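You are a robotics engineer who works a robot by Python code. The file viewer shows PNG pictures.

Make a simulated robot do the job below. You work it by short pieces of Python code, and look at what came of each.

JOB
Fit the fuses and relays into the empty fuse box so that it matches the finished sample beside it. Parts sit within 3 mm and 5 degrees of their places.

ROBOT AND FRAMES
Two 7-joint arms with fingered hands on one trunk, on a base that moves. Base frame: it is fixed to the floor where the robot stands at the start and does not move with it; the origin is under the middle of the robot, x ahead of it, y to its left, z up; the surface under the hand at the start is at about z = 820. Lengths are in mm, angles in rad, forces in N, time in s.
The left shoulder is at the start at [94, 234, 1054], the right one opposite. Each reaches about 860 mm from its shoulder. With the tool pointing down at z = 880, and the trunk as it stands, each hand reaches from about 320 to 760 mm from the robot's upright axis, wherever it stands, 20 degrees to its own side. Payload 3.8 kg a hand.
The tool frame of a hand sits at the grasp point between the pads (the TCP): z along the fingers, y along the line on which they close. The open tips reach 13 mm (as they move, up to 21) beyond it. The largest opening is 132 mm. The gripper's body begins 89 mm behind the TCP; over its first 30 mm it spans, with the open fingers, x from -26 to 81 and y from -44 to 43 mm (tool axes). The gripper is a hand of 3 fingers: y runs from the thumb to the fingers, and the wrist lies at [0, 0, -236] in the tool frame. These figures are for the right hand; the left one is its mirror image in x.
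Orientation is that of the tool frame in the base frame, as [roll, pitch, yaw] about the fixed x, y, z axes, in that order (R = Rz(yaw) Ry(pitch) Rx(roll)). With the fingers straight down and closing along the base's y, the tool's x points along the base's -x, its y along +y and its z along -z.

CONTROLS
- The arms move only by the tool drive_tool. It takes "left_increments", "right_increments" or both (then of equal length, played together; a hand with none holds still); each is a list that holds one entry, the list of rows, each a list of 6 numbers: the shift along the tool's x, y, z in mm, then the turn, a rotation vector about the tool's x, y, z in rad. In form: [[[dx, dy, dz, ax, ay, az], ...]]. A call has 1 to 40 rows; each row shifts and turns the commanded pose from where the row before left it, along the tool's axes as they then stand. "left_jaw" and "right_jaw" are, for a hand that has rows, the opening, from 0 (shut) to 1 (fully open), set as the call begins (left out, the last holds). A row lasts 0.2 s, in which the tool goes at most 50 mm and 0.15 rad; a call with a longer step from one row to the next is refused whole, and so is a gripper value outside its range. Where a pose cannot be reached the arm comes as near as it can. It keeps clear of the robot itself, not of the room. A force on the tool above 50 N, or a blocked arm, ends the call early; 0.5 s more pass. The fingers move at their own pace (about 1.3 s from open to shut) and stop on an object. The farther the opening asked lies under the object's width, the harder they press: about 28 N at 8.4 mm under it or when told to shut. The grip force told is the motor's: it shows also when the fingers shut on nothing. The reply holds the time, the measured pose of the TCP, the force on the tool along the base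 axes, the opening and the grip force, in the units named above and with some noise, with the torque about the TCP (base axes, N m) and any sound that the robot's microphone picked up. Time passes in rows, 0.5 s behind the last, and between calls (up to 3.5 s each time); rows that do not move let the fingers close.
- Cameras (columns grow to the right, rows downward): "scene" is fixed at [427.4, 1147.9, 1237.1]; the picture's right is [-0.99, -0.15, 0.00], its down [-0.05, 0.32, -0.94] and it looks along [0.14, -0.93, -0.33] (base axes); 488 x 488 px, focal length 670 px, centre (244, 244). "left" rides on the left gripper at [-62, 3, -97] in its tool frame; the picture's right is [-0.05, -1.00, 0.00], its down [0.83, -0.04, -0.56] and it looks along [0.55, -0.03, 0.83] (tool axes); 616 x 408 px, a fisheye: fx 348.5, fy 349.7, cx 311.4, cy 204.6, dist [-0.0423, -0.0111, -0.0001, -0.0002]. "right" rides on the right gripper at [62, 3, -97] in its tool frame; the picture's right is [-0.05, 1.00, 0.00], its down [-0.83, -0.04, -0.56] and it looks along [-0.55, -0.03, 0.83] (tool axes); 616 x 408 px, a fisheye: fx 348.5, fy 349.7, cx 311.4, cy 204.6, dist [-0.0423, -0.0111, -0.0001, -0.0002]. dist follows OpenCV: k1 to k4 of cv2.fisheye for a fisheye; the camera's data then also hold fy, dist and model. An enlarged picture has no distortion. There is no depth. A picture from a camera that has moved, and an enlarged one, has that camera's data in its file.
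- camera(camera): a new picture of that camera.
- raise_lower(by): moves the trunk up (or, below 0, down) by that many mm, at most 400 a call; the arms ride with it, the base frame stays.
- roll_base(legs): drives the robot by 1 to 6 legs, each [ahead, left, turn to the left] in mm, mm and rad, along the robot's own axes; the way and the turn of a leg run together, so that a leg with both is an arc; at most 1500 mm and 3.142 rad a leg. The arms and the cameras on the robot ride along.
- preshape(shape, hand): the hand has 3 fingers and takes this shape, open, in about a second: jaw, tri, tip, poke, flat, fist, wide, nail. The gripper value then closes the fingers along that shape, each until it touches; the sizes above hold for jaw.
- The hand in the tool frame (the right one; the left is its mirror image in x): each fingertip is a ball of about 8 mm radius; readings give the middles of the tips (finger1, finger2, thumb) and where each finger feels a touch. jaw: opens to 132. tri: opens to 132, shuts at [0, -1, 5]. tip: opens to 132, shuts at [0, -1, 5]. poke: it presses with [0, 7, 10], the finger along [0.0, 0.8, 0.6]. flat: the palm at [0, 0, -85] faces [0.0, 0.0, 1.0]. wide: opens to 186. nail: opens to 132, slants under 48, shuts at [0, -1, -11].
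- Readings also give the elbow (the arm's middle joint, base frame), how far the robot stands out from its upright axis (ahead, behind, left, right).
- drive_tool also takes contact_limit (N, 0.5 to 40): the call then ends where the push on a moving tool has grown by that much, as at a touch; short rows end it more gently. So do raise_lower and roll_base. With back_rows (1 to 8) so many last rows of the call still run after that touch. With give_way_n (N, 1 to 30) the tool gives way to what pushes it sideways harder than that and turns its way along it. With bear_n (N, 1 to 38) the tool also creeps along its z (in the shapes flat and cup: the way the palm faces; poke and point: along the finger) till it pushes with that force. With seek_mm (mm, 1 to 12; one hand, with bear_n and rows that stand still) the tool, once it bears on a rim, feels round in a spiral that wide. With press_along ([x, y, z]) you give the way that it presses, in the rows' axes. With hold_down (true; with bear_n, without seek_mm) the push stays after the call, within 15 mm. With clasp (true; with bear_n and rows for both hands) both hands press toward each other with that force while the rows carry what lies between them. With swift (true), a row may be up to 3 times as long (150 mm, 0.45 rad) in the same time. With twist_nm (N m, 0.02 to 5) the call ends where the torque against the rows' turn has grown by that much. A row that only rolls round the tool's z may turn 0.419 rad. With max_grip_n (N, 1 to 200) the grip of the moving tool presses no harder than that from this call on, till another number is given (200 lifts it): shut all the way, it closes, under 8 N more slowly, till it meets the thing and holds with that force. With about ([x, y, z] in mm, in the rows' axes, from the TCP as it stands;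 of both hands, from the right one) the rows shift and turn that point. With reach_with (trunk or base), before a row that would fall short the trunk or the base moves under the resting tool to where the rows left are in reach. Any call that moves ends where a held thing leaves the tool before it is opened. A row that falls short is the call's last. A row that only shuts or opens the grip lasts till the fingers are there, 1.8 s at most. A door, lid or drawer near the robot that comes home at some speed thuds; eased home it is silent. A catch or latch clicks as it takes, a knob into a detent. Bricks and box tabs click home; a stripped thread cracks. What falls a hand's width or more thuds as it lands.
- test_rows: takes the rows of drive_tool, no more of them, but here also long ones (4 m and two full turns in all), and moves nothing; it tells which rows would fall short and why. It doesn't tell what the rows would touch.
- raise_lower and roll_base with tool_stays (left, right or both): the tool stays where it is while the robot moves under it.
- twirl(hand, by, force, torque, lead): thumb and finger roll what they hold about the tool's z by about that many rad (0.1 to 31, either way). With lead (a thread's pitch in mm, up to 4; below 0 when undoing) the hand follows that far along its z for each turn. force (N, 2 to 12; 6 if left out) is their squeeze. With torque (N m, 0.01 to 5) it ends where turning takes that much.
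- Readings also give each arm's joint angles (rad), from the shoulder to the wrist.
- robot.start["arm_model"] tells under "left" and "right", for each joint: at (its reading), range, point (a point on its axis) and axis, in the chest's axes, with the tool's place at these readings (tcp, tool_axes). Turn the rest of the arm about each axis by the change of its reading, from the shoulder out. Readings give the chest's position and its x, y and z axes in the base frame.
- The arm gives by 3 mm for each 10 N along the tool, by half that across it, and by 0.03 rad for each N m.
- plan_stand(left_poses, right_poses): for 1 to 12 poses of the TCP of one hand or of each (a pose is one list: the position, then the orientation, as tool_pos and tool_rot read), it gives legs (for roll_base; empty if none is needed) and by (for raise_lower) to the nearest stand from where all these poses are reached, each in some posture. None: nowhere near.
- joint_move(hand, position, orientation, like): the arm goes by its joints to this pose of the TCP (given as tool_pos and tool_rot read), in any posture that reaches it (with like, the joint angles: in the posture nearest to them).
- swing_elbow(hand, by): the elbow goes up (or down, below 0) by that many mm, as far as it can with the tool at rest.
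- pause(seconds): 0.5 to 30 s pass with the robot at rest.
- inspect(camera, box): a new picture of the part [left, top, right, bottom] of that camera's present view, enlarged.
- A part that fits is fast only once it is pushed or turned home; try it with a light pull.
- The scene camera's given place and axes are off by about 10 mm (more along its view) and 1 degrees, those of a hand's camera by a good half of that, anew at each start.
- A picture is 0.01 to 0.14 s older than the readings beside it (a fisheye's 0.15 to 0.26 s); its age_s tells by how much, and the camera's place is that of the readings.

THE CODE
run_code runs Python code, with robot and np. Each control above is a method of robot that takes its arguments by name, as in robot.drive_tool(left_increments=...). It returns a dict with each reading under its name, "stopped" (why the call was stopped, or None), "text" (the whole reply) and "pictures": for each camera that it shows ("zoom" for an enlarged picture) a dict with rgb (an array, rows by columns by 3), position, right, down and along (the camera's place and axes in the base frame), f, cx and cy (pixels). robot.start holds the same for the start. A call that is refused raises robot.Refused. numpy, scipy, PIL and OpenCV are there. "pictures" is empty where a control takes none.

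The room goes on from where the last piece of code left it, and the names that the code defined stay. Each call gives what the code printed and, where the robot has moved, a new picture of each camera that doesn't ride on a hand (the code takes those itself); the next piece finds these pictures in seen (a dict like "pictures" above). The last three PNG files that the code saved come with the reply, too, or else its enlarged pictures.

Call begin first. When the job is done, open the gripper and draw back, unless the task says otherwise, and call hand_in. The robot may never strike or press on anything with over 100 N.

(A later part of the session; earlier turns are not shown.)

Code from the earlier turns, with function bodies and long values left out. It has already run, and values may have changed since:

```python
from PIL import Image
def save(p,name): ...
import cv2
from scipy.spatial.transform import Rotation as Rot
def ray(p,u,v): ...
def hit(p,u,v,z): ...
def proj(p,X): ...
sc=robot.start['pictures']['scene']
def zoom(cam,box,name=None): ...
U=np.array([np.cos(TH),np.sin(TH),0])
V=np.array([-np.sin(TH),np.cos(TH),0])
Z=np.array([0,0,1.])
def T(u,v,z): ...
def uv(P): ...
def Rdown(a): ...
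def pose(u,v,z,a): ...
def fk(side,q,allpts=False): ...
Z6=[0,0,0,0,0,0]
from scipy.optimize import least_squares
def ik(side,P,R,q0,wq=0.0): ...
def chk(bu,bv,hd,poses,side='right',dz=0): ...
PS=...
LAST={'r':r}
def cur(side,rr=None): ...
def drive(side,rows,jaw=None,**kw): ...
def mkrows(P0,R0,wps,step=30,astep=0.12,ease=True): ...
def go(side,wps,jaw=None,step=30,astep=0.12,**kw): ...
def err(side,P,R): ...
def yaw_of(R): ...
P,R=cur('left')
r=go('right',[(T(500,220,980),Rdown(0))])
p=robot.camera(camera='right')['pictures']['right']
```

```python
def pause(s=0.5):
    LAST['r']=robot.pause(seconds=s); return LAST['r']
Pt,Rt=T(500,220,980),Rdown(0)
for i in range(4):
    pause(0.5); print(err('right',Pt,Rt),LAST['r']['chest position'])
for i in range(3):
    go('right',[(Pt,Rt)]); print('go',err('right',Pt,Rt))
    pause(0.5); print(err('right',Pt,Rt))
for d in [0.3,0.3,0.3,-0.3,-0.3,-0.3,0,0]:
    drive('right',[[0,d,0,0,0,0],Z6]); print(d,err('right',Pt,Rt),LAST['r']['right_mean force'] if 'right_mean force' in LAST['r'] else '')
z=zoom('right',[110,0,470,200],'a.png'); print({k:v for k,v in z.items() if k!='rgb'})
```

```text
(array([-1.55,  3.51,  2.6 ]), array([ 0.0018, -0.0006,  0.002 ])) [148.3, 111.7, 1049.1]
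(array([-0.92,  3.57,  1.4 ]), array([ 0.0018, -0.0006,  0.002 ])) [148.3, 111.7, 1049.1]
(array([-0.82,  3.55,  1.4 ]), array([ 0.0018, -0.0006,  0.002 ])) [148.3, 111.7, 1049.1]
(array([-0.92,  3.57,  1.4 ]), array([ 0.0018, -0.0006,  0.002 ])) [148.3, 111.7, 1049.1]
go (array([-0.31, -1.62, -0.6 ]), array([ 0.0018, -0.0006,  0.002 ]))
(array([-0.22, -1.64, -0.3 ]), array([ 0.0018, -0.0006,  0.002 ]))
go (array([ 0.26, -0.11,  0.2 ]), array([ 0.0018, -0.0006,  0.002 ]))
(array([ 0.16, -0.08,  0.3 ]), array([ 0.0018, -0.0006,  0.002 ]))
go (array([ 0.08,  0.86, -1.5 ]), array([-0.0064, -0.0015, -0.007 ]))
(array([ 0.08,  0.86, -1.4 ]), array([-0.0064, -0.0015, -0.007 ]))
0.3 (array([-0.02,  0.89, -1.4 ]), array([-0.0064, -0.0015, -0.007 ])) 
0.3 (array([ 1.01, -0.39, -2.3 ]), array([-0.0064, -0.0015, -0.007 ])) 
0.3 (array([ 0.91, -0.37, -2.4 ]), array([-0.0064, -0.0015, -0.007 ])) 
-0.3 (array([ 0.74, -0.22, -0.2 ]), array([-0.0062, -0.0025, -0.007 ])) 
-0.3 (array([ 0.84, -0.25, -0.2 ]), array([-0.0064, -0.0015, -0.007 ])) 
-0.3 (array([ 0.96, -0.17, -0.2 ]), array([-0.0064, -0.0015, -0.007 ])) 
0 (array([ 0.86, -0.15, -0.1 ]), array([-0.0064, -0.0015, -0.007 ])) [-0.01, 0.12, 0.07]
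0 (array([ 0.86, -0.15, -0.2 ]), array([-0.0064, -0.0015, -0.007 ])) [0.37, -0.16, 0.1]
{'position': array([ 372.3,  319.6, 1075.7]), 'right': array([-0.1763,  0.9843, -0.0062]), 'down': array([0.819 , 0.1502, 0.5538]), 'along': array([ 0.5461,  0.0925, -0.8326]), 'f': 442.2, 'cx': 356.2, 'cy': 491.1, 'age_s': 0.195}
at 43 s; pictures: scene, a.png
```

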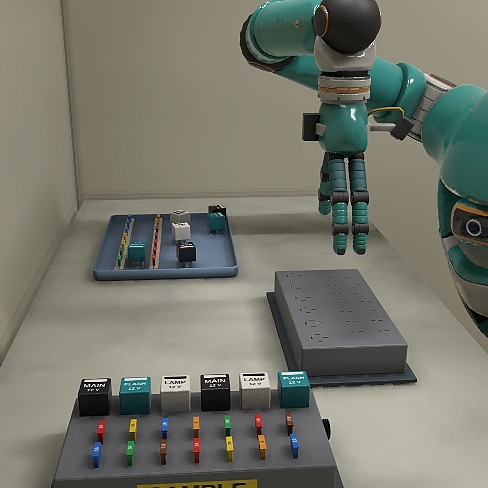

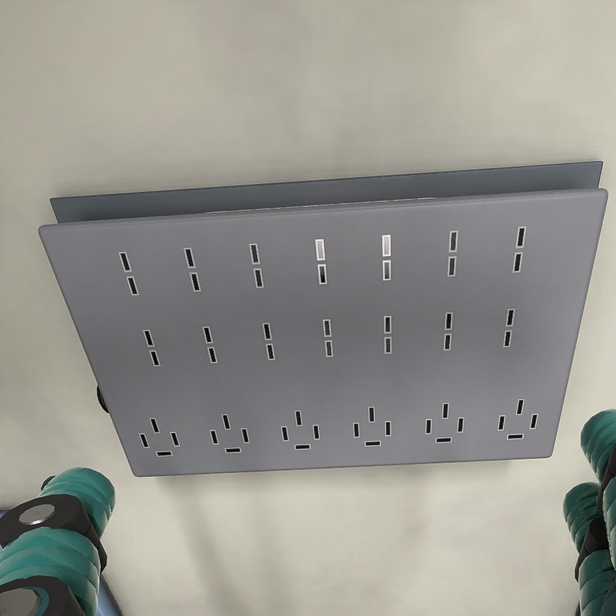

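```python
import pickle
def cam(side='right'):
    rr=robot.camera(camera=side); return rr['pictures'][side]
def zoom_at(p,X,half,camname='right',name=None):
    c=proj(p,X)[0]; W,H=(616,408) if camname!='scene' else (488,488)
    x0=min(max(c[0]-half,0),W-2*half); y0=min(max(c[1]-half,0),H-2*half)
    return zoom(camname,[x0,y0,x0+2*half,y0+2*half],name)
def rectify(p,u0,u1,v0,v1,z,s=5):
    # picture as seen from the robot's side from above: rows = -u, cols = -v
    us=u1-np.arange(int((u1-u0)*s))/s; vs=v1-np.arange(int((v1-v0)*s))/s
    uu,vv=np.meshgrid(us,vs,indexing='ij')
    X=uu[...,None]*U+vv[...,None]*V+z*Z
    q=proj(p,X.reshape(-1,3)).reshape(uu.shape+(2,)).astype(np.float32)
    return cv2.remap(p['rgb'],q[...,0],q[...,1],cv2.INTER_CUBIC)
views=[]
def grab(tag,X,half):
    pause(1.0); p=cam(); zz=zoom_at(p,X,half); views.append(dict(tag=tag,full=p,z=zz,st=LAST['r'])); return zz
BC=T(495,222,855)
zz=grab('a',BC,170)
for tag,(u,v,z,a),half in [('b',(470,220,930,0),190),('c',(480,200,960,0.8),190),('d',(500,170,950,np.pi/2),190),('e',(500,240,950,-0.8),190),('f',(500,260,950,-np.pi/2),190)]:
    r=go('right',[(T(u,v,z),Rdown(a))]); zz=grab(tag,BC,half); print(tag,err('right',T(u,v,z),Rdown(a)),r['right_joint angles'],r['chest position'])
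ims=[rectify(w['z'],410,580,80,360,855,2) for w in views]
Image.fromarray(np.vstack([np.hstack(ims[0:2]),np.hstack(ims[2:4]),np.hstack(ims[4:6])])).save('a.png')
ims=[cv2.resize(w['z']['rgb'],(400,400)) for w in views]
Image.fromarray(np.vstack([np.hstack(ims[0:3]),np.hstack(ims[3:6])])).save('b.png')
```

```text
b (array([-1.34, -0.64,  0.3 ]), array([ 0.0015,  0.0004, -0.    ])) [2.374, 0.555, -1.326, 1.803, 1.895, -1.543, 0.393] [148.4, 111.9, 1048.6]
c (array([ 2.05,  0.2 , -2.3 ]), array([ 0.0015,  0.0045, -0.    ])) [2.32, 0.604, -1.203, 1.806, 1.892, -1.667, -0.428] [148.3, 111.7, 1049.0]
d (array([-0.06,  0.61, -0.8 ]), array([0.0028, 0.0013, 0.0012])) [2.21, 0.67, -1.124, 1.871, 1.833, -1.735, -1.218] [147.4, 111.6, 1049.9]
e (array([-0.1 , -0.17, -0.3 ]), array([-0.0068, -0.004 , -0.0012])) [2.438, 0.522, -1.389, 1.618, 1.953, -1.546, 1.051] [146.6, 110.7, 1050.4]
f (array([-0.14, -0.62, -0.3 ]), array([ 0.0033, -0.0008,  0.0026])) [2.52, 0.478, -1.478, 1.545, 2.025, -1.477, 1.772] [148.0, 111.1, 1048.2]
at 60 s; pictures: scene, a.png, b.png
```

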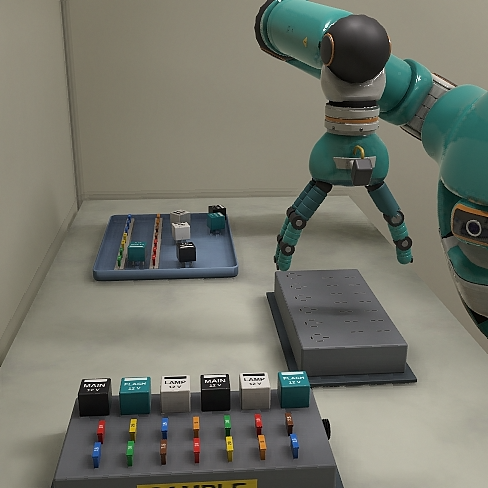

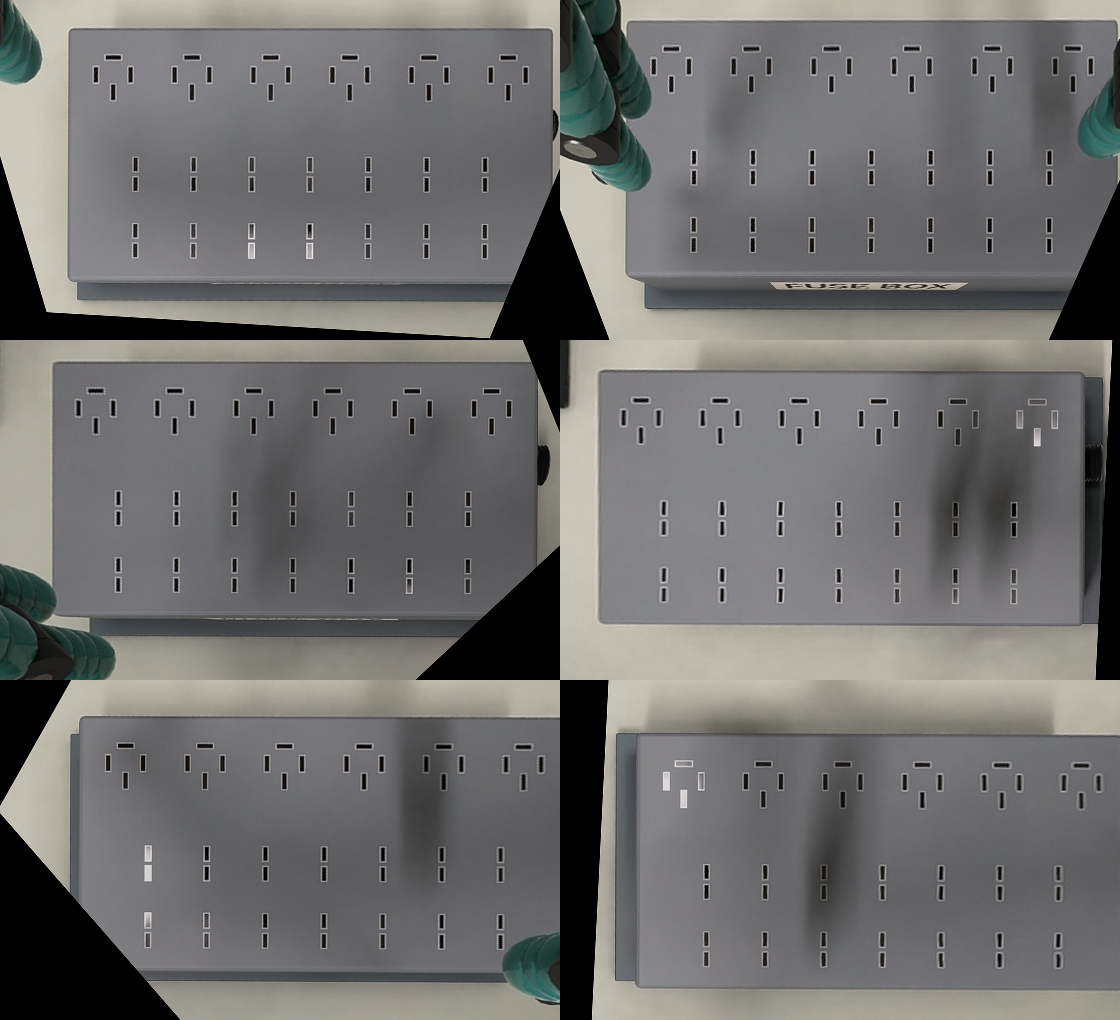

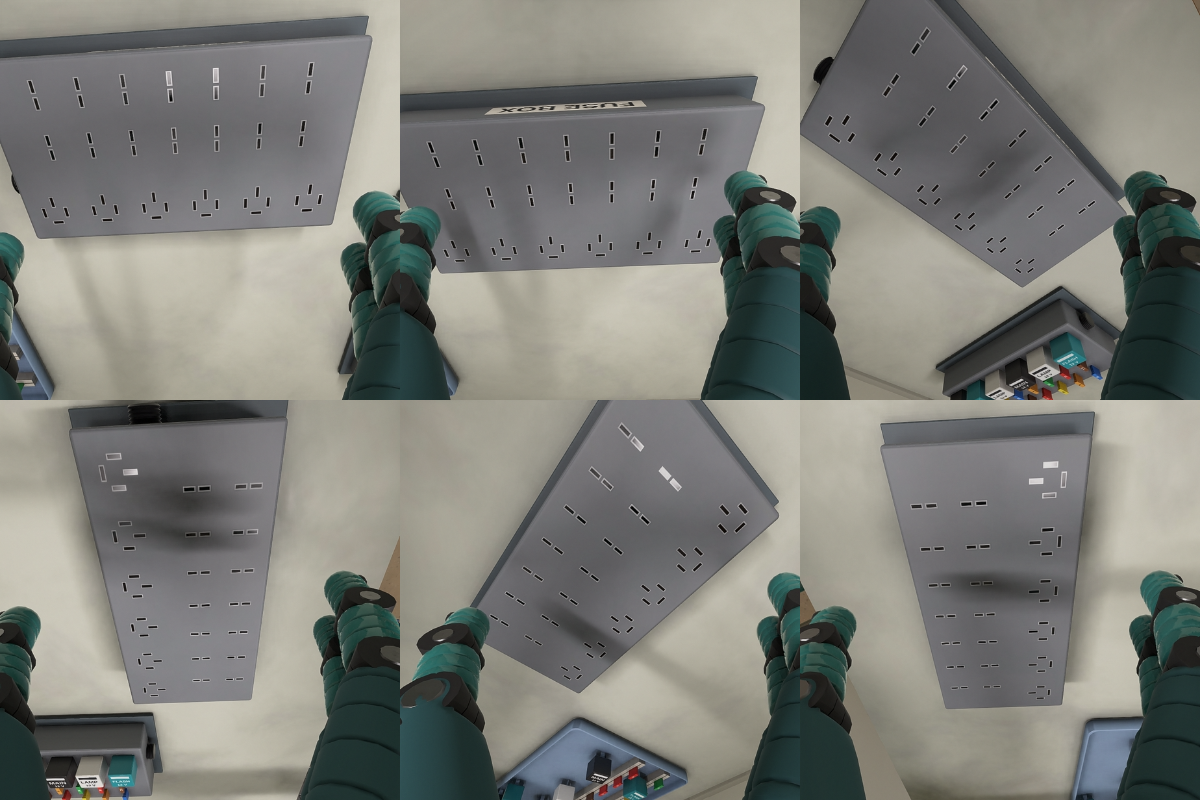

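```python
S=6
def gray(im): return im.astype(np.float32).mean(2)
def subpix(m,ij):
    i,j=ij; 
    if not(0<i<m.shape[0]-1 and 0<j<m.shape[1]-1): return np.array([i,j],float)
    di=0.5*(m[i-1,j]-m[i+1,j])/(m[i-1,j]-2*m[i,j]+m[i+1,j]); dj=0.5*(m[i,j-1]-m[i,j+1])/(m[i,j-1]-2*m[i,j]+m[i,j+1])
    return np.array([i+di,j+dj])
def rect_tmpl(rects,hu,hv,s=S,blur=0.35):
    # rects: (du,dv,len_u,len_v) black slots with 0.6 white outline
    k=4; us=(hu-np.arange(int(2*hu*s)*k+k)/(s*k)+ (k-1)/2/(s*k)); vs=(hv-np.arange(int(2*hv*s)*k+k)/(s*k)+(k-1)/2/(s*k))
    uu,vv=np.meshgrid(us,vs,indexing='ij'); im=np.full(uu.shape,115.,np.float32)
    for du,dv,lu,lv in rects:
        im[(abs(uu-du)<lu/2+.6)&(abs(vv-dv)<lv/2+.6)]=185
        im[(abs(uu-du)<lu/2)&(abs(vv-dv)<lv/2)]=25
    im=cv2.resize(im,(im.shape[1]//k,im.shape[0]//k),interpolation=cv2.INTER_AREA)
    return cv2.GaussianBlur(im,(0,0),blur*s)
FT=rect_tmpl([(4.8,0,6.6,2),(-4.8,0,6.6,2)],12,6)
RT=rect_tmpl([(8.6,0,2,7.5),(0,8.6,7.5,2),(0,-8.6,7.5,2),(-8.6,0,7.5,2)],15,13)
# first fuse (far row, left) and relay guess per view, from the 2 px/mm mosaics
g0=[(136,174),(133,168),(118,168),(103,178),(148,183),(146,202)]
def match(p,u,v,z,tm,hu,hv,sr=3.5):
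    im=gray(rectify(p,u-hu-sr,u+hu+sr,v-hv-sr,v+hv+sr,z,S))
    m=cv2.matchTemplate(im,tm,cv2.TM_CCOEFF_NORMED); ij=np.unravel_index(m.argmax(),m.shape); s_=subpix(m,ij)
    return u+sr-s_[0]/S, v+sr-s_[1]/S, m.max()
obs=[]
for k,w in enumerate(views):
    u0=580-g0[k][1]/2; v0=360-g0[k][0]/2; n=0
    for row in range(2):
        for c in range(7):
            u,v,sc_=match(w['z'],u0-row*33.5,v0-c*29.3,855,FT,12,6)
            if sc_>0.7: obs.append((k,('f',row,c),proj(w['z'],T(u,v,855))[0],sc_)); n+=1
    for c in range(6):
        u,v,sc_=match(w['z'],u0+50,v0+11-c*39.6,855,RT,15,13)
        if sc_>0.6: obs.append((k,('r',0,c),proj(w['z'],T(u,v,855))[0],sc_)); n+=1
    print(k,n)
def corr(p,x):
    Rc=np.array([p['right'],p['down'],p['along']]).T
    R2=Rc@Rot.from_rotvec(x[3:6]).as_matrix()
    q=dict(p); q['position']=np.array(p['position'])+Rc@x[:3]; q['right'],q['down'],q['along']=R2.T
    return q
def place(b,key):
    uc,vc,zt,th,pf,pr_,drow,drel=b
    kind,row,c=key
    d=np.array([-row*drow,-(c-3)*pf]) if kind=='f' else np.array([drel,-(c-2.5)*pr_])
    cs,sn=np.cos(th),np.sin(th)
    return T(uc+cs*d[0]-sn*d[1],vc+sn*d[0]+cs*d[1],zt)
def res(x):
    ps=[corr(w['z'],x[:6]) for w in views]
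    return np.concatenate([proj(ps[k],place(x[6:],key))[0]-px for k,key,px,s_ in obs])
x0=np.array([0,0,0,0,0,0,490,205,860,0,28,38,32,48.])
sol=least_squares(res,x0,loss='soft_l1',f_scale=0.5,x_scale=[1,1,1,.01,.01,.01,1,1,1,.01,1,1,1,1])
print(sol.x.round(4)); e=res(sol.x).reshape(-1,2); print(np.sqrt((e**2).mean()))
for k in range(len(views)):
    m=np.array([o[0]==k for o in obs]); print(k,e[m].mean(0).round(2),e[m].std(0).round(2))
J=sol.jac; print(np.sqrt(np.diag(np.linalg.inv(J.T@J)))*0.3)
```

```text
0 18
1 20
2 20
3 19
4 18
5 19
[-1.534000e+00  5.147630e+01 -9.066110e+01 -7.300000e-03  3.290000e-02
 -4.020000e-02  4.858587e+02  2.093722e+02  9.687777e+02  4.780000e-02
  2.796220e+01  3.789790e+01  3.188580e+01  4.793750e+01]
0.7097949561568678
0 [-0.17  0.87] [0.36 0.12]
1 [ 0.11 -0.41] [0.35 0.4 ]
2 [ 0.2  -0.82] [0.47 0.41]
3 [-0.29  0.81] [0.14 0.25]
4 [-0.31 -1.2 ] [0.29 0.28]
5 [0.61 0.55] [0.2  0.61]
[3.89873380e-01 6.37982804e+00 9.73063644e+00 8.43532132e-04
 1.95033747e-03 2.45101158e-03 5.55650002e-02 8.86862574e-02
 1.15666568e+01 2.95460840e-03 5.23332240e-02 7.27395813e-02
 7.41326676e-02 1.04246397e-01]
at 60 s; pictures: none, as the robot has not moved
```

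```python
def Rt_(a,tu=0,tv=0): return Rot.from_rotvec(tu*U+tv*V).as_matrix()@Rdown(a)
for tag,(u,v,z,a,tu,tv),half in [('g',(500,220,960,0,0,0.25),190),('h',(510,220,960,0,0,-0.35),190),('i',(480,220,965,0,0.35,0),190),('j',(480,200,965,0,-0.25,0),190),('k',(490,170,955,np.pi/2,0.3,0),190),('l',(490,220,920,np.pi/2,0,0),190)]:
    r=go('right',[(T(u,v,z),Rt_(a,tu,tv))]); zz=grab(tag,BC,half); print(tag,err('right',T(u,v,z),Rt_(a,tu,tv)),r['right_joint angles'],r['chest position'])
def res(x,pw=0.3):
    ps=[corr(w['z'],x[:6]) for w in views]
    return np.concatenate([proj(ps[k],place(x[6:],key))[0]-px for k,key,px,s_ in obs]+[pw*x[:3]/3])
sol=least_squares(res,x0,loss='soft_l1',f_scale=0.5,x_scale=[1,1,1,.01,.01,.01,1,1,1,.01,1,1,1,1]); print(sol.x.round(4))
ims=[rectify(corr(w['z'],sol.x[:6]),410,580,80,360,sol.x[8],2) for w in views[6:]]
Image.fromarray(np.vstack([np.hstack(ims[0:2]),np.hstack(ims[2:4]),np.hstack(ims[4:6])])).save('a.png')
```

```text
g (array([-0.61, -0.72,  0.4 ]), array([0.0024, 0.0006, 0.0013])) [2.258, 0.557, -1.204, 1.532, 2.039, -1.686, 0.161] [147.3, 112.7, 1051.9]
h (array([0.52, 2.37, 0.9 ]), array([-0.0017,  0.0047, -0.0012])) [2.471, 0.531, -1.351, 1.85, 1.67, -1.648, 0.478] [147.4, 110.6, 1051.6]
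i (array([-0.31, -3.09, -0.4 ]), array([-0.0005, -0.0083, -0.    ])) [2.251, 0.777, -1.159, 2.025, 1.761, -1.356, 0.422] [147.4, 111.1, 1048.5]
j (array([-1.44,  2.78, -0.4 ]), array([ 0.0002,  0.0052, -0.    ])) [2.463, 0.456, -1.361, 1.578, 2.039, -1.796, 0.295] [147.2, 111.3, 1048.2]
k (array([ 2.88, -1.4 , -0.6 ]), array([ 0.0013, -0.0012, -0.0063])) [2.115, 0.862, -1.031, 2.11, 1.754, -1.489, -1.178] [147.5, 111.0, 1049.4]
l (array([-2.27, -1.73,  2.1 ]), array([ 0.0013, -0.0013,  0.0032])) [2.234, 0.525, -1.216, 1.756, 1.784, -1.66, -1.208] [147.5, 111.0, 1051.9]
[-7.610000e-02  5.729400e+00 -2.082520e+01 -5.900000e-03  2.510000e-02
 -2.510000e-02  4.857704e+02  2.098644e+02  8.858613e+02  3.070000e-02
  2.784670e+01  3.774190e+01  3.175800e+01  4.771880e+01]
at 78 s; pictures: scene, a.png
```

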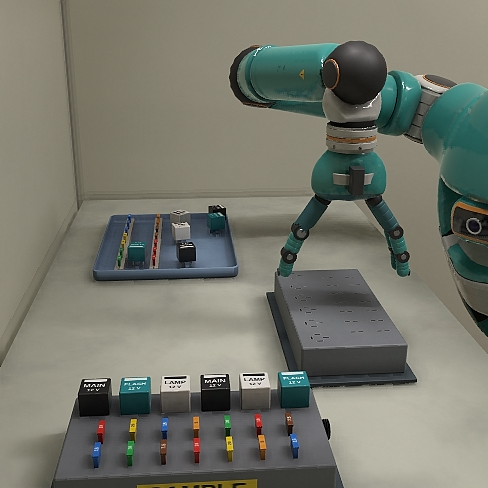

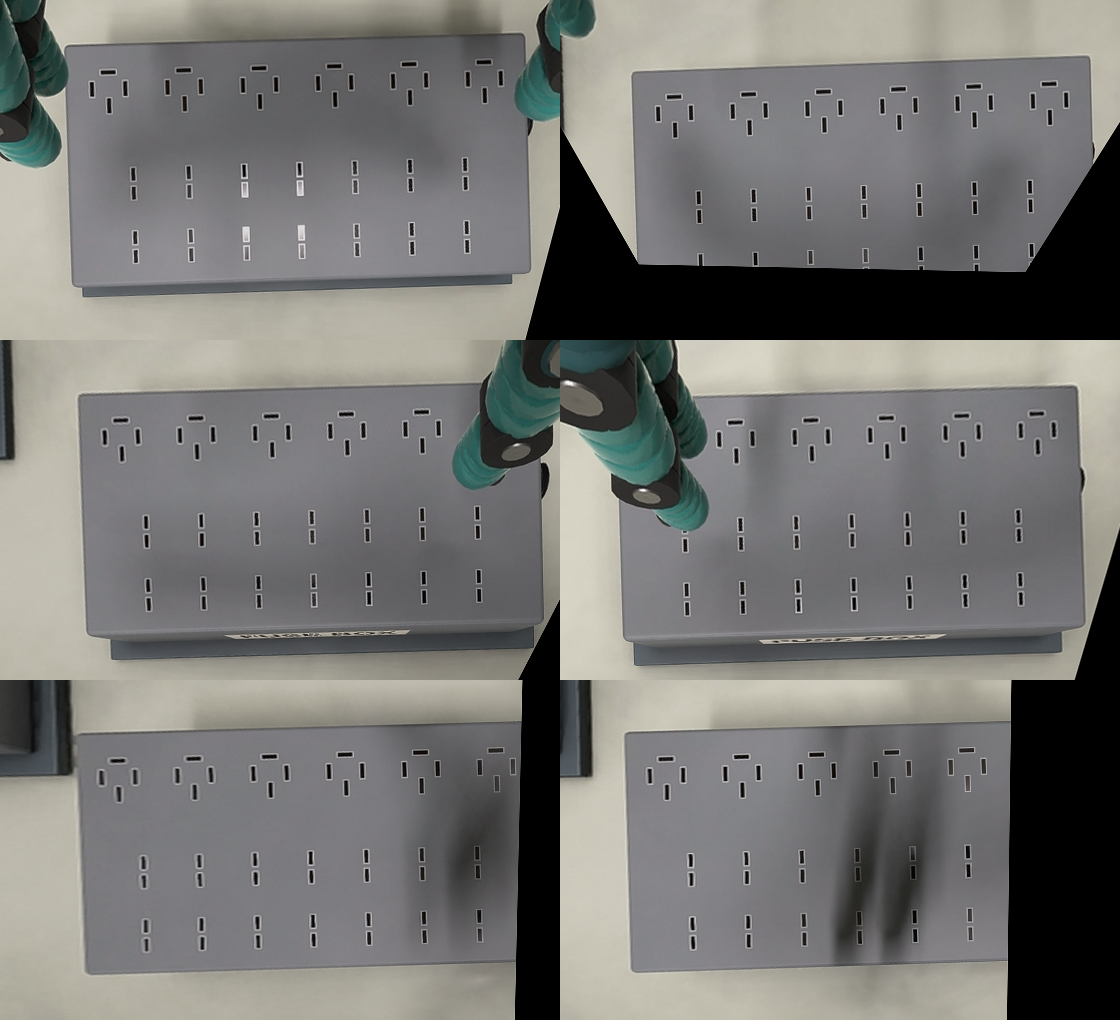

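```python
XS=[1,1,1,.01,.01,.01,1,1,1,.01,1,1,1,1]
sol=least_squares(lambda x:res(x,8),x0,x_scale=XS); print(sol.x.round(4))
FT=rect_tmpl([(4.65,0,6.4,2),(-4.65,0,6.4,2)],12,6)
RT=rect_tmpl([(8.3,0,2,7.3),(0,8.3,7.3,2),(0,-8.3,7.3,2),(-8.3,0,7.3,2)],15,13)
KEYS=[('f',r_,c) for r_ in range(2) for c in range(7)]+[('r',0,c) for c in range(6)]
def detect(p,b,sr=3.5,keys=KEYS,thr=0.7):
    out=[]
    for key in keys:
        X=uv(place(b,key)); tm,hu,hv=(FT,12,6) if key[0]=='f' else (RT,15,13)
        px=proj(p,place(b,key))[0]
        if not(15<px[0]<p['rgb'].shape[1]-15 and 15<px[1]<p['rgb'].shape[0]-15): continue
        u,v,sc_=match(p,X[0],X[1],X[2],tm,hu,hv,sr)
        if sc_>thr: out.append((key,proj(p,T(u,v,X[2]))[0],sc_,np.array([u-X[0],v-X[1]])))
    return out
for it in range(2):
    obs=[]
    for k,w in enumerate(views):
        d=detect(corr(w['z'],sol.x[:6]),sol.x[6:],sr=4); obs+=[(k,a,b,c) for a,b,c,_ in d]
    sol=least_squares(res,sol.x,loss='soft_l1',f_scale=0.5,x_scale=XS); print(len(obs),sol.x.round(4))
e=res(sol.x)[:-3].reshape(-1,2); print(np.sqrt((e**2).mean()))
for k in range(len(views)):
    m=np.array([o[0]==k for o in obs]); print(k,m.sum(),e[m].mean(0).round(2),e[m].std(0).round(2))
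```

```text
[ 1.297000e-01 -2.306700e+00 -1.601800e+00  7.600000e-03  2.300000e-02
 -1.910000e-02  4.861587e+02  2.098959e+02  8.666875e+02  2.450000e-02
  2.743800e+01  3.708240e+01  3.129310e+01  4.697190e+01]
211 [ 4.622500e+00 -4.000600e+00 -6.167500e+00 -4.000000e-03  1.700000e-03
 -3.000000e-03  4.856680e+02  2.107622e+02  8.676009e+02  1.000000e-04
  2.791610e+01  3.787690e+01  3.180610e+01  4.776730e+01]
212 [ 4.597300e+00 -3.972100e+00 -6.153000e+00 -4.000000e-03  1.800000e-03
 -3.100000e-03  4.856748e+02  2.107684e+02  8.676226e+02  3.000000e-04
  2.791100e+01  3.786760e+01  3.181330e+01  4.784540e+01]
0.9771576927492434
0 18 [-0.59  1.75] [0.17 0.33]
1 20 [ 0.49 -0.04] [0.52 0.49]
2 20 [-0.26  0.77] [0.3 0.2]
3 19 [0.16 2.01] [0.1  0.35]
4 18 [-0.4  -2.02] [0.36 0.42]
5 19 [ 0.96 -0.52] [0.12 0.14]
6 16 [-0.37 -0.66] [0.38 0.34]
7 13 [-0.09  0.68] [0.24 0.21]
8 19 [-1.03 -0.4 ] [0.36 0.15]
9 18 [0.28 0.09] [0.1  0.18]
10 19 [ 0.41 -0.13] [0.29 0.16]
11 13 [ 0.87 -1.67] [0.57 1.25]
at 78 s; pictures: none, as the robot has not moved
```

```python
HE=sol.x[:6].copy(); BOX=sol.x[6:].copy(); BOX[4:]=[28,38,32,48]
def resfix(x):
    ps=[corr(w['z'],x[:6]) for w in views]; b=np.r_[x[6:10],28,38,32,48]
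    return np.concatenate([proj(ps[k],place(b,key))[0]-px for k,key,px,s_ in obs])
s2=least_squares(resfix,sol.x[:10],x_scale=XS[:10]); print(s2.x.round(4)); HE=s2.x[:6]; BOX=np.r_[s2.x[6:],28,38,32,48]
def wmove(p,x,c):
    # move camera by world rotation x[3:] about c and shift x[:3]
    Rw=Rot.from_rotvec(x[3:6]).as_matrix(); q=dict(p)
    q['position']=c+Rw@(np.array(p['position'])-c)+x[:3]
    for k in('right','down','along'): q[k]=Rw@np.array(p[k])
    return q
for k,w in enumerate(views):
    p=corr(w['z'],HE); c=np.array(w['st']['right_tool_pos']); o=[x for x in obs if x[0]==k]
    f=lambda x:np.concatenate([proj(wmove(p,x,c),place(BOX,key))[0]-px for _,key,px,_2 in o])
    s3=least_squares(f,np.zeros(6),x_scale=XS[:6],loss='soft_l1',f_scale=0.3)
    print(k,uv(s3.x[:3]).round(2),(uv(s3.x[3:])*1000).round(1),np.sqrt((s3.fun**2).mean()).round(3),w['z']['f'],w['z']['age_s'])
```

```text
[ 4.818400e+00 -4.851200e+00 -6.743700e+00 -7.900000e-03  7.000000e-04
 -2.100000e-03  4.856058e+02  2.107355e+02  8.673227e+02 -8.000000e-04]
0 [ 1.17 -1.12  0.55] [6.2 5.2 0.5] 0.032 480.7 0.193
1 [ 0.69 -0.32 -0.58] [5.9 5.5 0.4] 0.038 414.2 0.189
2 [ 1.04 -0.04  0.65] [0.1 9.5 1.1] 0.048 414.2 0.217
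3 [0.43 1.23 0.82] [-6.2  5.7  1.4] 0.05 414.2 0.211
4 [-0.96 -0.12  0.45] [ 9.5 -1.2  1.8] 0.034 406.1 0.199
5 [-0.07 -0.39  0.08] [ 7.  -5.5  1.7] 0.036 414.8 0.193
6 [ 0.29 -1.06  0.46] [ 8.3  7.  -1. ] 0.038 414.6 0.201
7 [ 0.58 -0.47  0.47] [2.7 4.4 3.3] 0.017 414.8 0.212
8 [-0.02 -1.29 -0.02] [6.9 2.7 2.9] 0.034 376.2 0.19
9 [ 0.55 -0.48  0.07] [ 5.2  6.1 -0.3] 0.033 346.8 0.218
10 [0.23 0.44 0.15] [-6.1  4.1  3.5] 0.042 414.5 0.193
11 [-0.24 -0.48  0.78] [-6.   4.7  0.7] 0.041 412.8 0.205
at 78 s; pictures: none, as the robot has not moved
```

```python
def camR(p): return np.array([p['right'],p['down'],p['along']]).T
def orth(R): return Rot.from_matrix(R).as_matrix()
def setcam(p,P,R):
    q=dict(p); q['position']=np.array(P); q['right'],q['down'],q['along']=R.T; return q
# nominal camera in tool frame (right hand)
acc=[];accp=[]
for w in views:
    P,R=cur('right',w['st']); acc.append(R.T@camR(w['z'])); accp.append(R.T@(w['z']['position']-P))
RCN=Rot.from_matrix(np.array(acc)).mean().as_matrix(); PCN=np.mean(accp,0); print(PCN,np.std(accp,0),RCN.round(4))
print([ (Rot.from_matrix(RCN.T@a).as_rotvec()*1000).round(1) for a in acc])
pn=[]
for k,w in enumerate(views):
    p=corr(w['z'],HE); c=np.array(w['st']['right_tool_pos']); o=[x for x in obs if x[0]==k]
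    f=lambda x:np.concatenate([proj(wmove(p,x,c),place(BOX,key))[0]-px for _,key,px,_2 in o])
    s3=least_squares(f,np.zeros(6),x_scale=XS[:6],loss='soft_l1',f_scale=0.3); pn.append(wmove(p,s3.x,c))
def res3(x,raw=False):
    out=[]
    for w,q in zip(views,pn):
        p=corr(w['z'],x[:6]); q2=wmove(q,x[6:],place(BOX,('f',0,3)))
        Rp,Rq=orth(camR(p)),orth(camR(q2)); t=RCN.T@(-PCN)
        d=(q2['position']+Rq@t)-(p['position']+Rp@t); a=Rot.from_matrix(Rq@Rp.T).as_rotvec()
        out.append(np.r_[uv(d),uv(a)*1000] if raw else np.r_[d/0.5,a/0.0015])
    return np.array(out) if raw else np.concatenate(out)
s4=least_squares(res3,np.r_[HE,np.zeros(6)],x_scale=XS[:6]*2); print(s4.x.round(4)); print(res3(s4.x,True).round(2))
print(np.sqrt(np.diag(np.linalg.inv(s4.jac.T@s4.jac))).round(4))
```

```text
[ 62.86957651   3.02105256 -97.75170811] [1.25065806 1.50662117 0.79525626] [[-0.052  -0.8311 -0.5537]
 [ 0.9986 -0.0433 -0.0288]
 [-0.     -0.5544  0.8322]]
[array([ 1.1,  0.6, -0.4]), array([ 0.6,  2.3, -1.6]), array([-1. , -1.1, -2.8]), array([ 0.7,  0.7, -1. ]), array([ 0.7, -0.7, -1.1]), array([-2.2, -0.5, -0. ]), array([-0.2, -1.8,  0.7]), array([-0.8, -0.3,  2.3]), array([ 1.2, -3.4,  0.1]), array([1. , 0.1, 1.6]), array([-0.6,  1. ,  0.4]), array([-0.4,  3. ,  1.7])]
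[ 3.1981e+00 -3.4169e+00 -6.9025e+00 -1.4000e-03  9.0000e-03 -4.1000e-03
  2.6500e-02 -6.7000e-03  1.2840e-01 -2.0000e-04  5.0000e-04  5.1000e-03]
[[ 0.77 -0.41  0.23 -0.06 -0.44 -0.71]
 [ 0.27  0.21 -0.89 -0.37 -0.15 -0.82]
 [ 0.42  0.04  0.37  0.13  1.37 -0.1 ]
 [ 0.09  0.85  0.52 -0.18  0.16  0.13]
 [-0.9   0.69  0.1   0.74 -0.58  0.59]
 [ 0.38  0.1  -0.27  0.72  1.13  0.46]
 [-0.21 -0.37  0.28  0.7   1.37 -0.48]
 [ 0.35  0.27  0.   -1.09 -1.22  0.34]
 [-0.42 -0.59 -0.1   0.67 -0.49 -0.06]
 [ 0.22 -0.03 -0.4  -1.02 -0.94  0.19]
 [-0.1   0.17 -0.27 -0.02  0.57  0.72]
 [-0.86 -0.93  0.44  0.04 -0.92 -0.5 ]]
[2.876e-01 4.830e-01 6.346e-01 6.000e-04 1.400e-03 1.800e-03 1.947e-01
 1.968e-01 7.719e-01 6.000e-04 6.000e-04 2.200e-03]
at 78 s; pictures: none, as the robot has not moved
```

```python
print(np.array(accp).round(2))
rr=robot.camera(camera='right'); print(rr.keys(), rr['text'])
for i in range(6):
    pause(0.5); p=cam(); P,R=cur('right'); 
    q=np.array(LAST['r']['right_joint angles']); Pf,Rf=fk('right',q); Cc=np.array(LAST['r']['chest axes']).T
    print(P,LAST['r']['right_tool_rot'],p['position'],p['along'],(R.T@(p['position']-P)).round(2),(Cc@Pf+LAST['r']['chest position']).round(1),q)
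for w,q in zip(views,pn):
    P,R=cur('right',w['st']); q2=wmove(q,s4.x[6:],place(BOX,('f',0,3)))
    print((R.T@(q2['position']-P)).round(2),(Rot.from_matrix(RCN.T@R.T@orth(camR(q2))).as_rotvec()*1000).round(1))
```

```text
[[ 64.27   2.92 -95.92]
 [ 63.83   1.6  -98.6 ]
 [ 64.87   4.59 -97.42]
 [ 63.22   5.   -97.99]
 [ 60.82   1.94 -97.94]
 [ 61.57   1.25 -98.41]
 [ 63.15   4.2  -97.29]
 [ 63.88   0.96 -98.19]
 [ 61.78   4.51 -97.92]
 [ 63.29   1.39 -97.63]
 [ 62.75   5.01 -98.96]
 [ 61.02   2.89 -96.77]]
dict_keys(['stopped', 'text', 'taken', 'pictures']) taken
[423.3 326.1 922.1] [-3.14, 0.001, -1.332] [ 434.8  266.  1018.9] [-0.1048  0.5458 -0.8314] [ 61.02   2.89 -96.87] [424.7 327.  922.2] [ 2.232  0.531 -1.215  1.761  1.782 -1.656 -1.206]
[423.3 326.1 922.1] [-3.14, 0.001, -1.332] [ 434.8  266.  1018.9] [-0.1048  0.5457 -0.8314] [ 61.02   2.89 -96.87] [423.8 327.1 921.9] [ 2.232  0.529 -1.215  1.761  1.782 -1.656 -1.206]
[423.3 326.1 922.1] [-3.14, 0.001, -1.332] [ 434.7  266.1 1018.9] [-0.1048  0.5457 -0.8314] [ 60.9    2.96 -96.87] [423.8 327.1 921.9] [ 2.232  0.529 -1.215  1.761  1.782 -1.656 -1.206]
[423.3 326.1 922.1] [-3.14, 0.001, -1.332] [ 434.7  266.1 1018.9] [-0.1049  0.5457 -0.8314] [ 60.9    2.96 -96.87] [423.8 327.1 921.9] [ 2.232  0.529 -1.215  1.761  1.782 -1.656 -1.206]
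[423.3 326.1 922.1] [-3.14, 0.001, -1.332] [ 434.7  266.1 1018.9] [-0.1049  0.5457 -0.8314] [ 60.9    2.96 -96.87] [423.8 327.1 921.9] [ 2.232  0.529 -1.215  1.761  1.782 -1.656 -1.206]
[423.3 326.1 922.1] [-3.14, 0.001, -1.332] [ 434.7  266.1 1018.9] [-0.1048  0.5458 -0.8314] [ 60.9    2.96 -96.87] [423.8 327.1 921.9] [ 2.232  0.529 -1.215  1.761  1.782 -1.656 -1.206]
[ 70.03   6.1  -99.97] [-0.8  9.2 -3.9]
[  70.08    5.41 -101.55] [-1.  10.6 -5.2]
[  70.97    7.76 -101.68] [-1.4  8.7 -6.3]
[  68.85    8.42 -102.37] [-0.5  9.9 -5.2]
[  68.43    5.19 -101.9 ] [-0.5  9.4 -5.2]
[  68.1     5.25 -102.02] [-2.9  7.8 -5.2]
[  69.78    7.33 -101.44] [-0.2  7.7 -2.7]
[  70.16    4.82 -101.84] [-3.5  8.4 -2.8]
[  68.73    7.42 -101.85] [-0.7  6.2 -3.7]
[  69.64    5.11 -101.03] [-1.4  8.2 -3. ]
[  69.17    8.54 -102.51] [-1.9 11.  -3.7]
[  68.44    7.4  -101.07] [-1.9 10.9 -2.5]
at 81 s; pictures: scene
```

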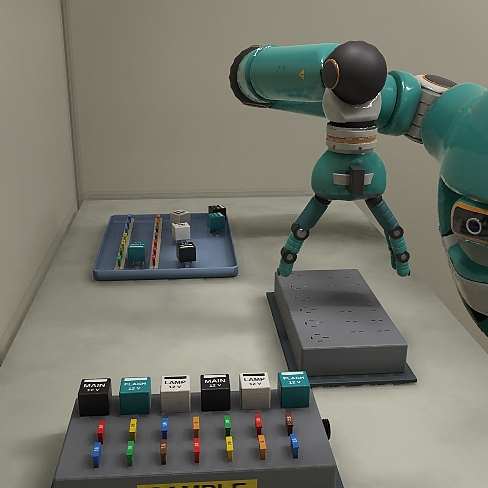

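```python
HE=s4.x[:6].copy(); BOX[3]+=s4.x[11]; BOX[2]+=s4.x[8]; print(BOX)
RC=RCN@Rot.from_rotvec(HE[3:]).as_matrix(); PC=PCN+RCN@HE[:3]; print(PC)
def tool_from_cam(p):
    R=orth(camR(p))@RC.T; return np.array(p['position'])-R@PC,R
def pnp(p,keys=KEYS,sr=3.0,prior=False):
    # p: mount-corrected picture -> picture with pose fitted to the box
    for it in range(2):
        d=detect(p,BOX,sr=sr if it==0 else 1.0,keys=keys); c=tool_from_cam(p)[0]
        if it==0: p0=p; c0_=c; x=np.zeros(6)
        f=lambda x:np.concatenate([proj(wmove(p0,x,c0_),place(BOX,key))[0]-px for key,px,_,_2 in d]+[x[:3]*0.1/0.7,x[3:]*0.1/0.001])
        s=least_squares(f,x,x_scale=XS[:6],loss='soft_l1',f_scale=0.3); x=s.x; p=wmove(p0,x,c0_)
    p['n']=len(d); p['rms']=np.sqrt((s.fun[:-6]**2).mean()); p['dx']=x
    return p
def truepose():
    z=corr(zoom('right',[140,0,480,340]),HE); q=pnp(z); return tool_from_cam(q),tool_from_cam(z),q
r=go('right',[(T(480,210,925),Rdown(0))]); pause(1)
Pt,Rt=T(480,210,925),Rdown(0)
def rep(tag):
    (P,R),(P2,R2),q=truepose(); Pr,Rr=cur('right')
    print(tag,'true',(uv(P)-uv(Pt)).round(2),(uv(Rot.from_matrix(R@Rt.T).as_rotvec())*1000).round(1),'camdata',(uv(P2)-uv(Pt)).round(2),'read',(uv(Pr)-uv(Pt)).round(1),q['n'])
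rep('0')
pause(1); rep('p')
for d in [0.3]*6+[-0.3]*6:
    drive('right',[[0,d,0,0,0,0],Z6]); rep(d)
```

```text
[4.85605753e+02 2.10735490e+02 8.67451078e+02 4.23504593e-03
 2.80000000e+01 3.80000000e+01 3.20000000e+01 4.80000000e+01]
[  69.36491954    6.56155067 -101.60188524]
0 true [ 0.39  1.03 -1.1 ] [-1.4  4.   0.6] camdata [ 1.05  1.08 -0.79] read [ 1.2  1.2 -1.7] 19
p true [ 0.36  1.05 -1.08] [-1.3  3.9  0.7] camdata [ 1.05  1.09 -0.78] read [ 1.2  1.2 -1.7] 19
0.3 true [ 0.34  1.07 -1.1 ] [-1.5  3.8  0.7] camdata [ 1.15  2.82 -0.64] read [ 1.1  1.6 -0.1] 19
0.3 true [ 0.48  2.06 -1.06] [-1.3  3.7  0.5] camdata [ 1.07  2.78 -0.62] read [1.  1.7 0. ] 19
0.3 true [ 0.39  2.07 -1.08] [-1.4  3.6  0.8] camdata [ 1.07  2.78 -0.62] read [1.  1.7 0. ] 19
0.3 true [ 0.4   2.07 -1.09] [-1.4  3.7  0.7] camdata [ 1.06  2.78 -0.72] read [ 1.   1.7 -0.1] 19
0.3 true [-0.01  1.99 -1.17] [-1.7  4.3  0.2] camdata [-0.45  2.45 -1.15] read [ 0.4  2.  -0.6] 19
0.3 true [-0.6   2.12 -1.05] [-1.2  3.7  0.8] camdata [ 1.12  2.94 -1.5 ] read [ 1.2  4.1 -1.1] 19
-0.3 true [ 0.51  3.04 -1.01] [-1.3  3.6  0.6] camdata [ 1.09  2.83 -1.6 ] read [ 1.1  4.  -1.2] 19
-0.3 true [-0.68  2.17 -1.14] [-1.6  3.7  1.3] camdata [ 0.33  3.01 -0.83] read [ 0.4  2.8 -1.4] 19
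-0.3 true [-0.68  2.57 -1.11] [-1.2  3.9  0.6] camdata [-0.45  3.25 -1.36] read [ 0.3  3.4 -2.2] 19
-0.3 true [-0.85  1.95 -2.19] [-1.6  3.6  1.3] camdata [ 1.41  1.72 -1.73] read [ 1.6  2.5 -0.7] 19
-0.3 true [ 0.19  1.57 -1.14] [-1.4  4.   0.8] camdata [ 1.56  1.77 -1.61] read [ 1.8  2.6 -0.5] 19
-0.3 true [ 0.25  1.54 -1.07] [-1.2  3.7  0.6] camdata [ 1.57  1.77 -1.5 ] read [ 1.8  2.6 -0.4] 19
at 92 s; pictures: scene, 162_zoom.png, 164_zoom.png, 166_zoom.png
```

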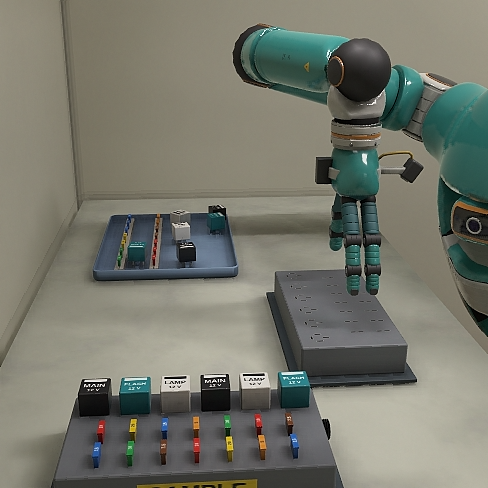

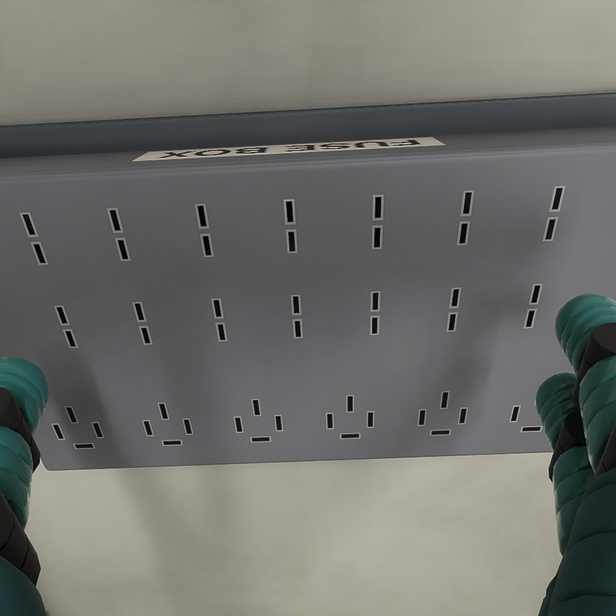

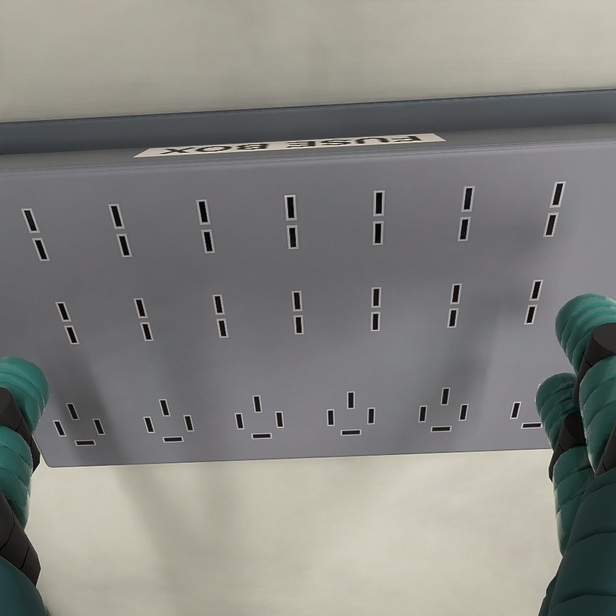

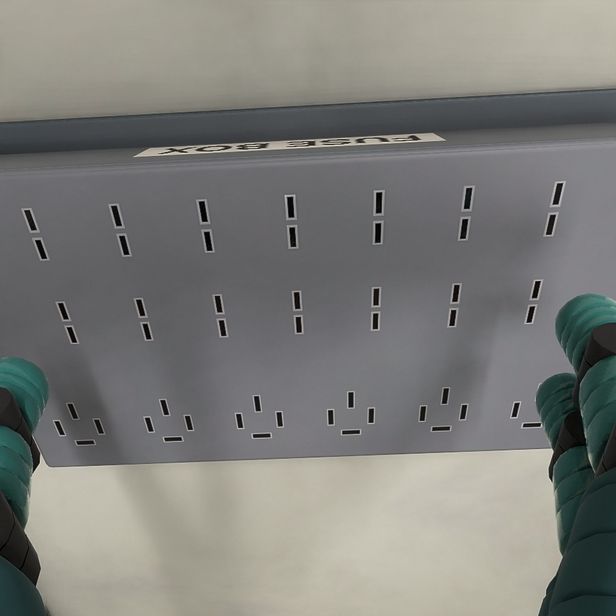

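```python
for px in [(83,200),(40,285),(0,368),(350,196)]: print(px,uv(hit(sc,*px,820)).round(0))
r=go('right',[(T(520,150,980),Rdown(0)),(T(690,-140,975),Rdown(0))]); pause(1); print(r['right_joint angles'])
tv=[]
def tgrab(X,half):
    pause(1.0); p=cam(); zz=corr(zoom_at(p,X,half),HE); tv.append(zz); return p,zz
p,zz=tgrab(T(710,-150,840),190); save(p,'r.png'); save(zz,'a.png')
Image.fromarray(rectify(zz,580,860,-320,20,860,3)).save('b.png')
```

```text
(83, 200) [ 932. -529.  820.]
(40, 285) [928. -10. 820.]
(0, 368) [923. 259. 820.]
(350, 196) [ 300. -512.  820.]
[2.129, 1.496, -1.262, 1.693, 1.859, -1.768, -0.653]
at 98 s; pictures: scene, r.png, a.png, b.png
```

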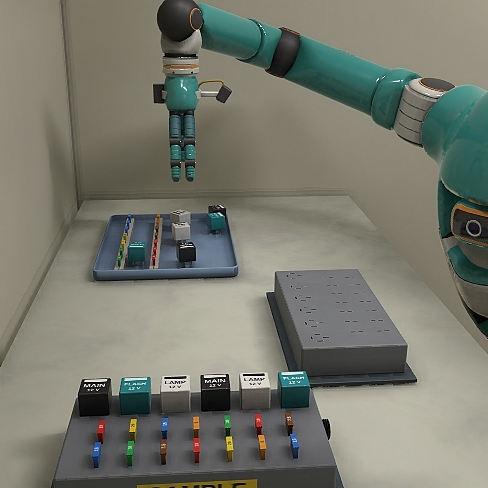

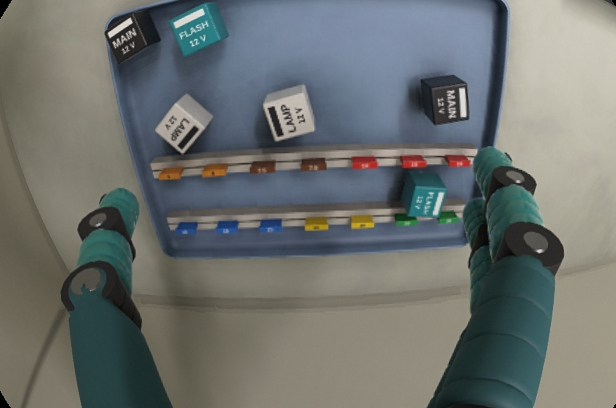

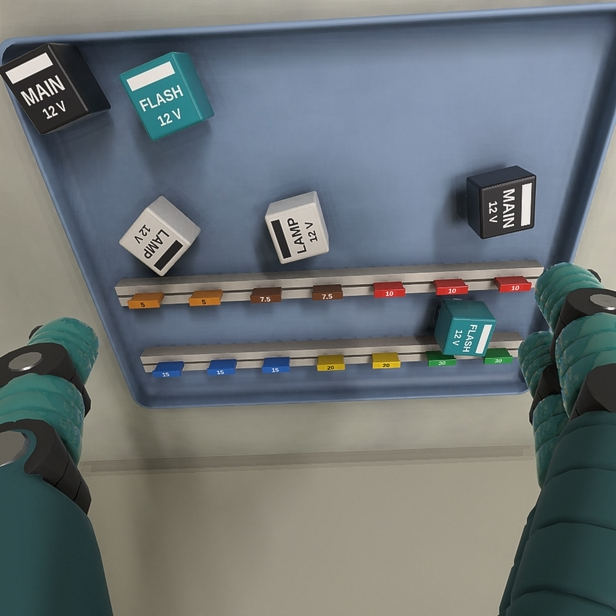

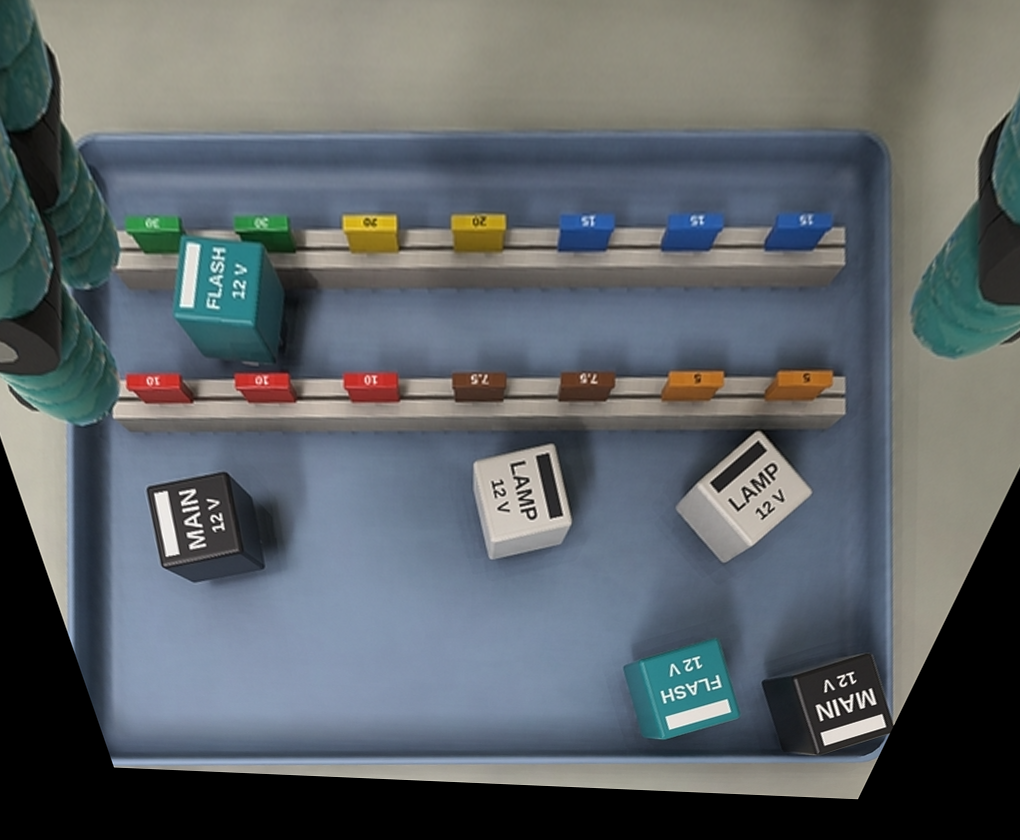

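```python
for (u,v,z,a),X,half in [((770,-90,950,0),(720,-90,850),190),((770,-220,950,0),(720,-220,850),190),((680,-230,940,0),(680,-230,850),190),((720,-130,950,np.pi/2),(730,-120,850),190),((740,-30,940,np.pi/2),(740,-60,850),190)]:
    r=go('right',[(T(u,v,z),Rdown(a))]); p,zz=tgrab(T(*X),half); print(err('right',T(u,v,z),Rdown(a)),r['right_joint angles'],r['chest position'])
ims=[cv2.resize(w['rgb'],(450,450),interpolation=cv2.INTER_AREA) for w in tv]
Image.fromarray(np.vstack([np.hstack(ims[0:3]),np.hstack(ims[3:6])])).save('b.png')
def zscan(u,v,hu,hv,zs,vs=tv):
    out=[]
    for z in zs:
        ims=[gray(rectify(p,u-hu,u+hu,v-hv,v+hv,z,4)) for p in vs]
        ims=[cv2.GaussianBlur(i,(0,0),1.5) for i in ims if i.min()>1]
        n=[(i-i.mean())/i.std() for i in ims]
        cs=[(n[i]*n[j]).mean() for i in range(len(n)) for j in range(i)]
        out.append(np.mean(cs) if cs else 0)
    k=int(np.argmax(out)); return zs[k],round(out[k],2),len(ims)
for nm,(c,r_) in dict(main1=(192,518),flash1=(218,278),lamp1=(530,487),lamp2=(758,480),flash2=(692,688),main2=(845,705)).items():
    print(nm,860-r_/3,20-c/3,zscan(860-r_/3,20-c/3,10,10,np.arange(852,872,0.5)))
```

```text
(array([ 0.2 ,  2.28, -0.5 ]), array([0.0011, 0.0023, 0.001 ])) [2.112, 1.192, -1.281, 1.304, 1.745, -1.756, -0.764] [148.3, 110.9, 1048.7]
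(array([-0.48,  0.08,  0.2 ]), array([0.0011, 0.0023, 0.001 ])) [2.032, 1.431, -1.26, 1.288, 1.738, -1.761, -1.028] [146.6, 110.3, 1049.0]
(array([ 0.51, -0.43,  0.  ]), array([-0.0003, -0.0011, -0.001 ])) [2.011, 1.71, -1.276, 1.751, 1.836, -1.681, -0.843] [148.3, 112.4, 1047.9]
(array([ 0.33, -0.98, -1.9 ]), array([-0.0047,  0.0026, -0.0038])) [2.021, 1.395, -1.194, 1.588, 1.777, -1.759, -2.253] [147.8, 111.7, 1050.0]
(array([-1.31, -3.06,  1.4 ]), array([ 0.0064, -0.0011,  0.0042])) [2.073, 1.126, -1.215, 1.438, 1.728, -1.749, -2.143] [146.8, 110.2, 1051.7]
main1 687.3333333333334 -44.0 (np.float64(859.0), np.float32(0.76), 3)
flash1 767.3333333333334 -52.66666666666667 (np.float64(860.5), np.float32(0.77), 4)
lamp1 697.6666666666666 -156.66666666666666 (np.float64(861.5), np.float32(0.59), 5)
lamp2 700.0 -232.66666666666666 (np.float64(861.5), np.float32(0.85), 2)
flash2 630.6666666666666 -210.66666666666666 (np.float64(866.0), np.float32(0.98), 2)
main2 625.0 -261.6666666666667 (np.float64(866.0), np.float32(0.98), 1)
at 111 s; pictures: scene, b.png
```

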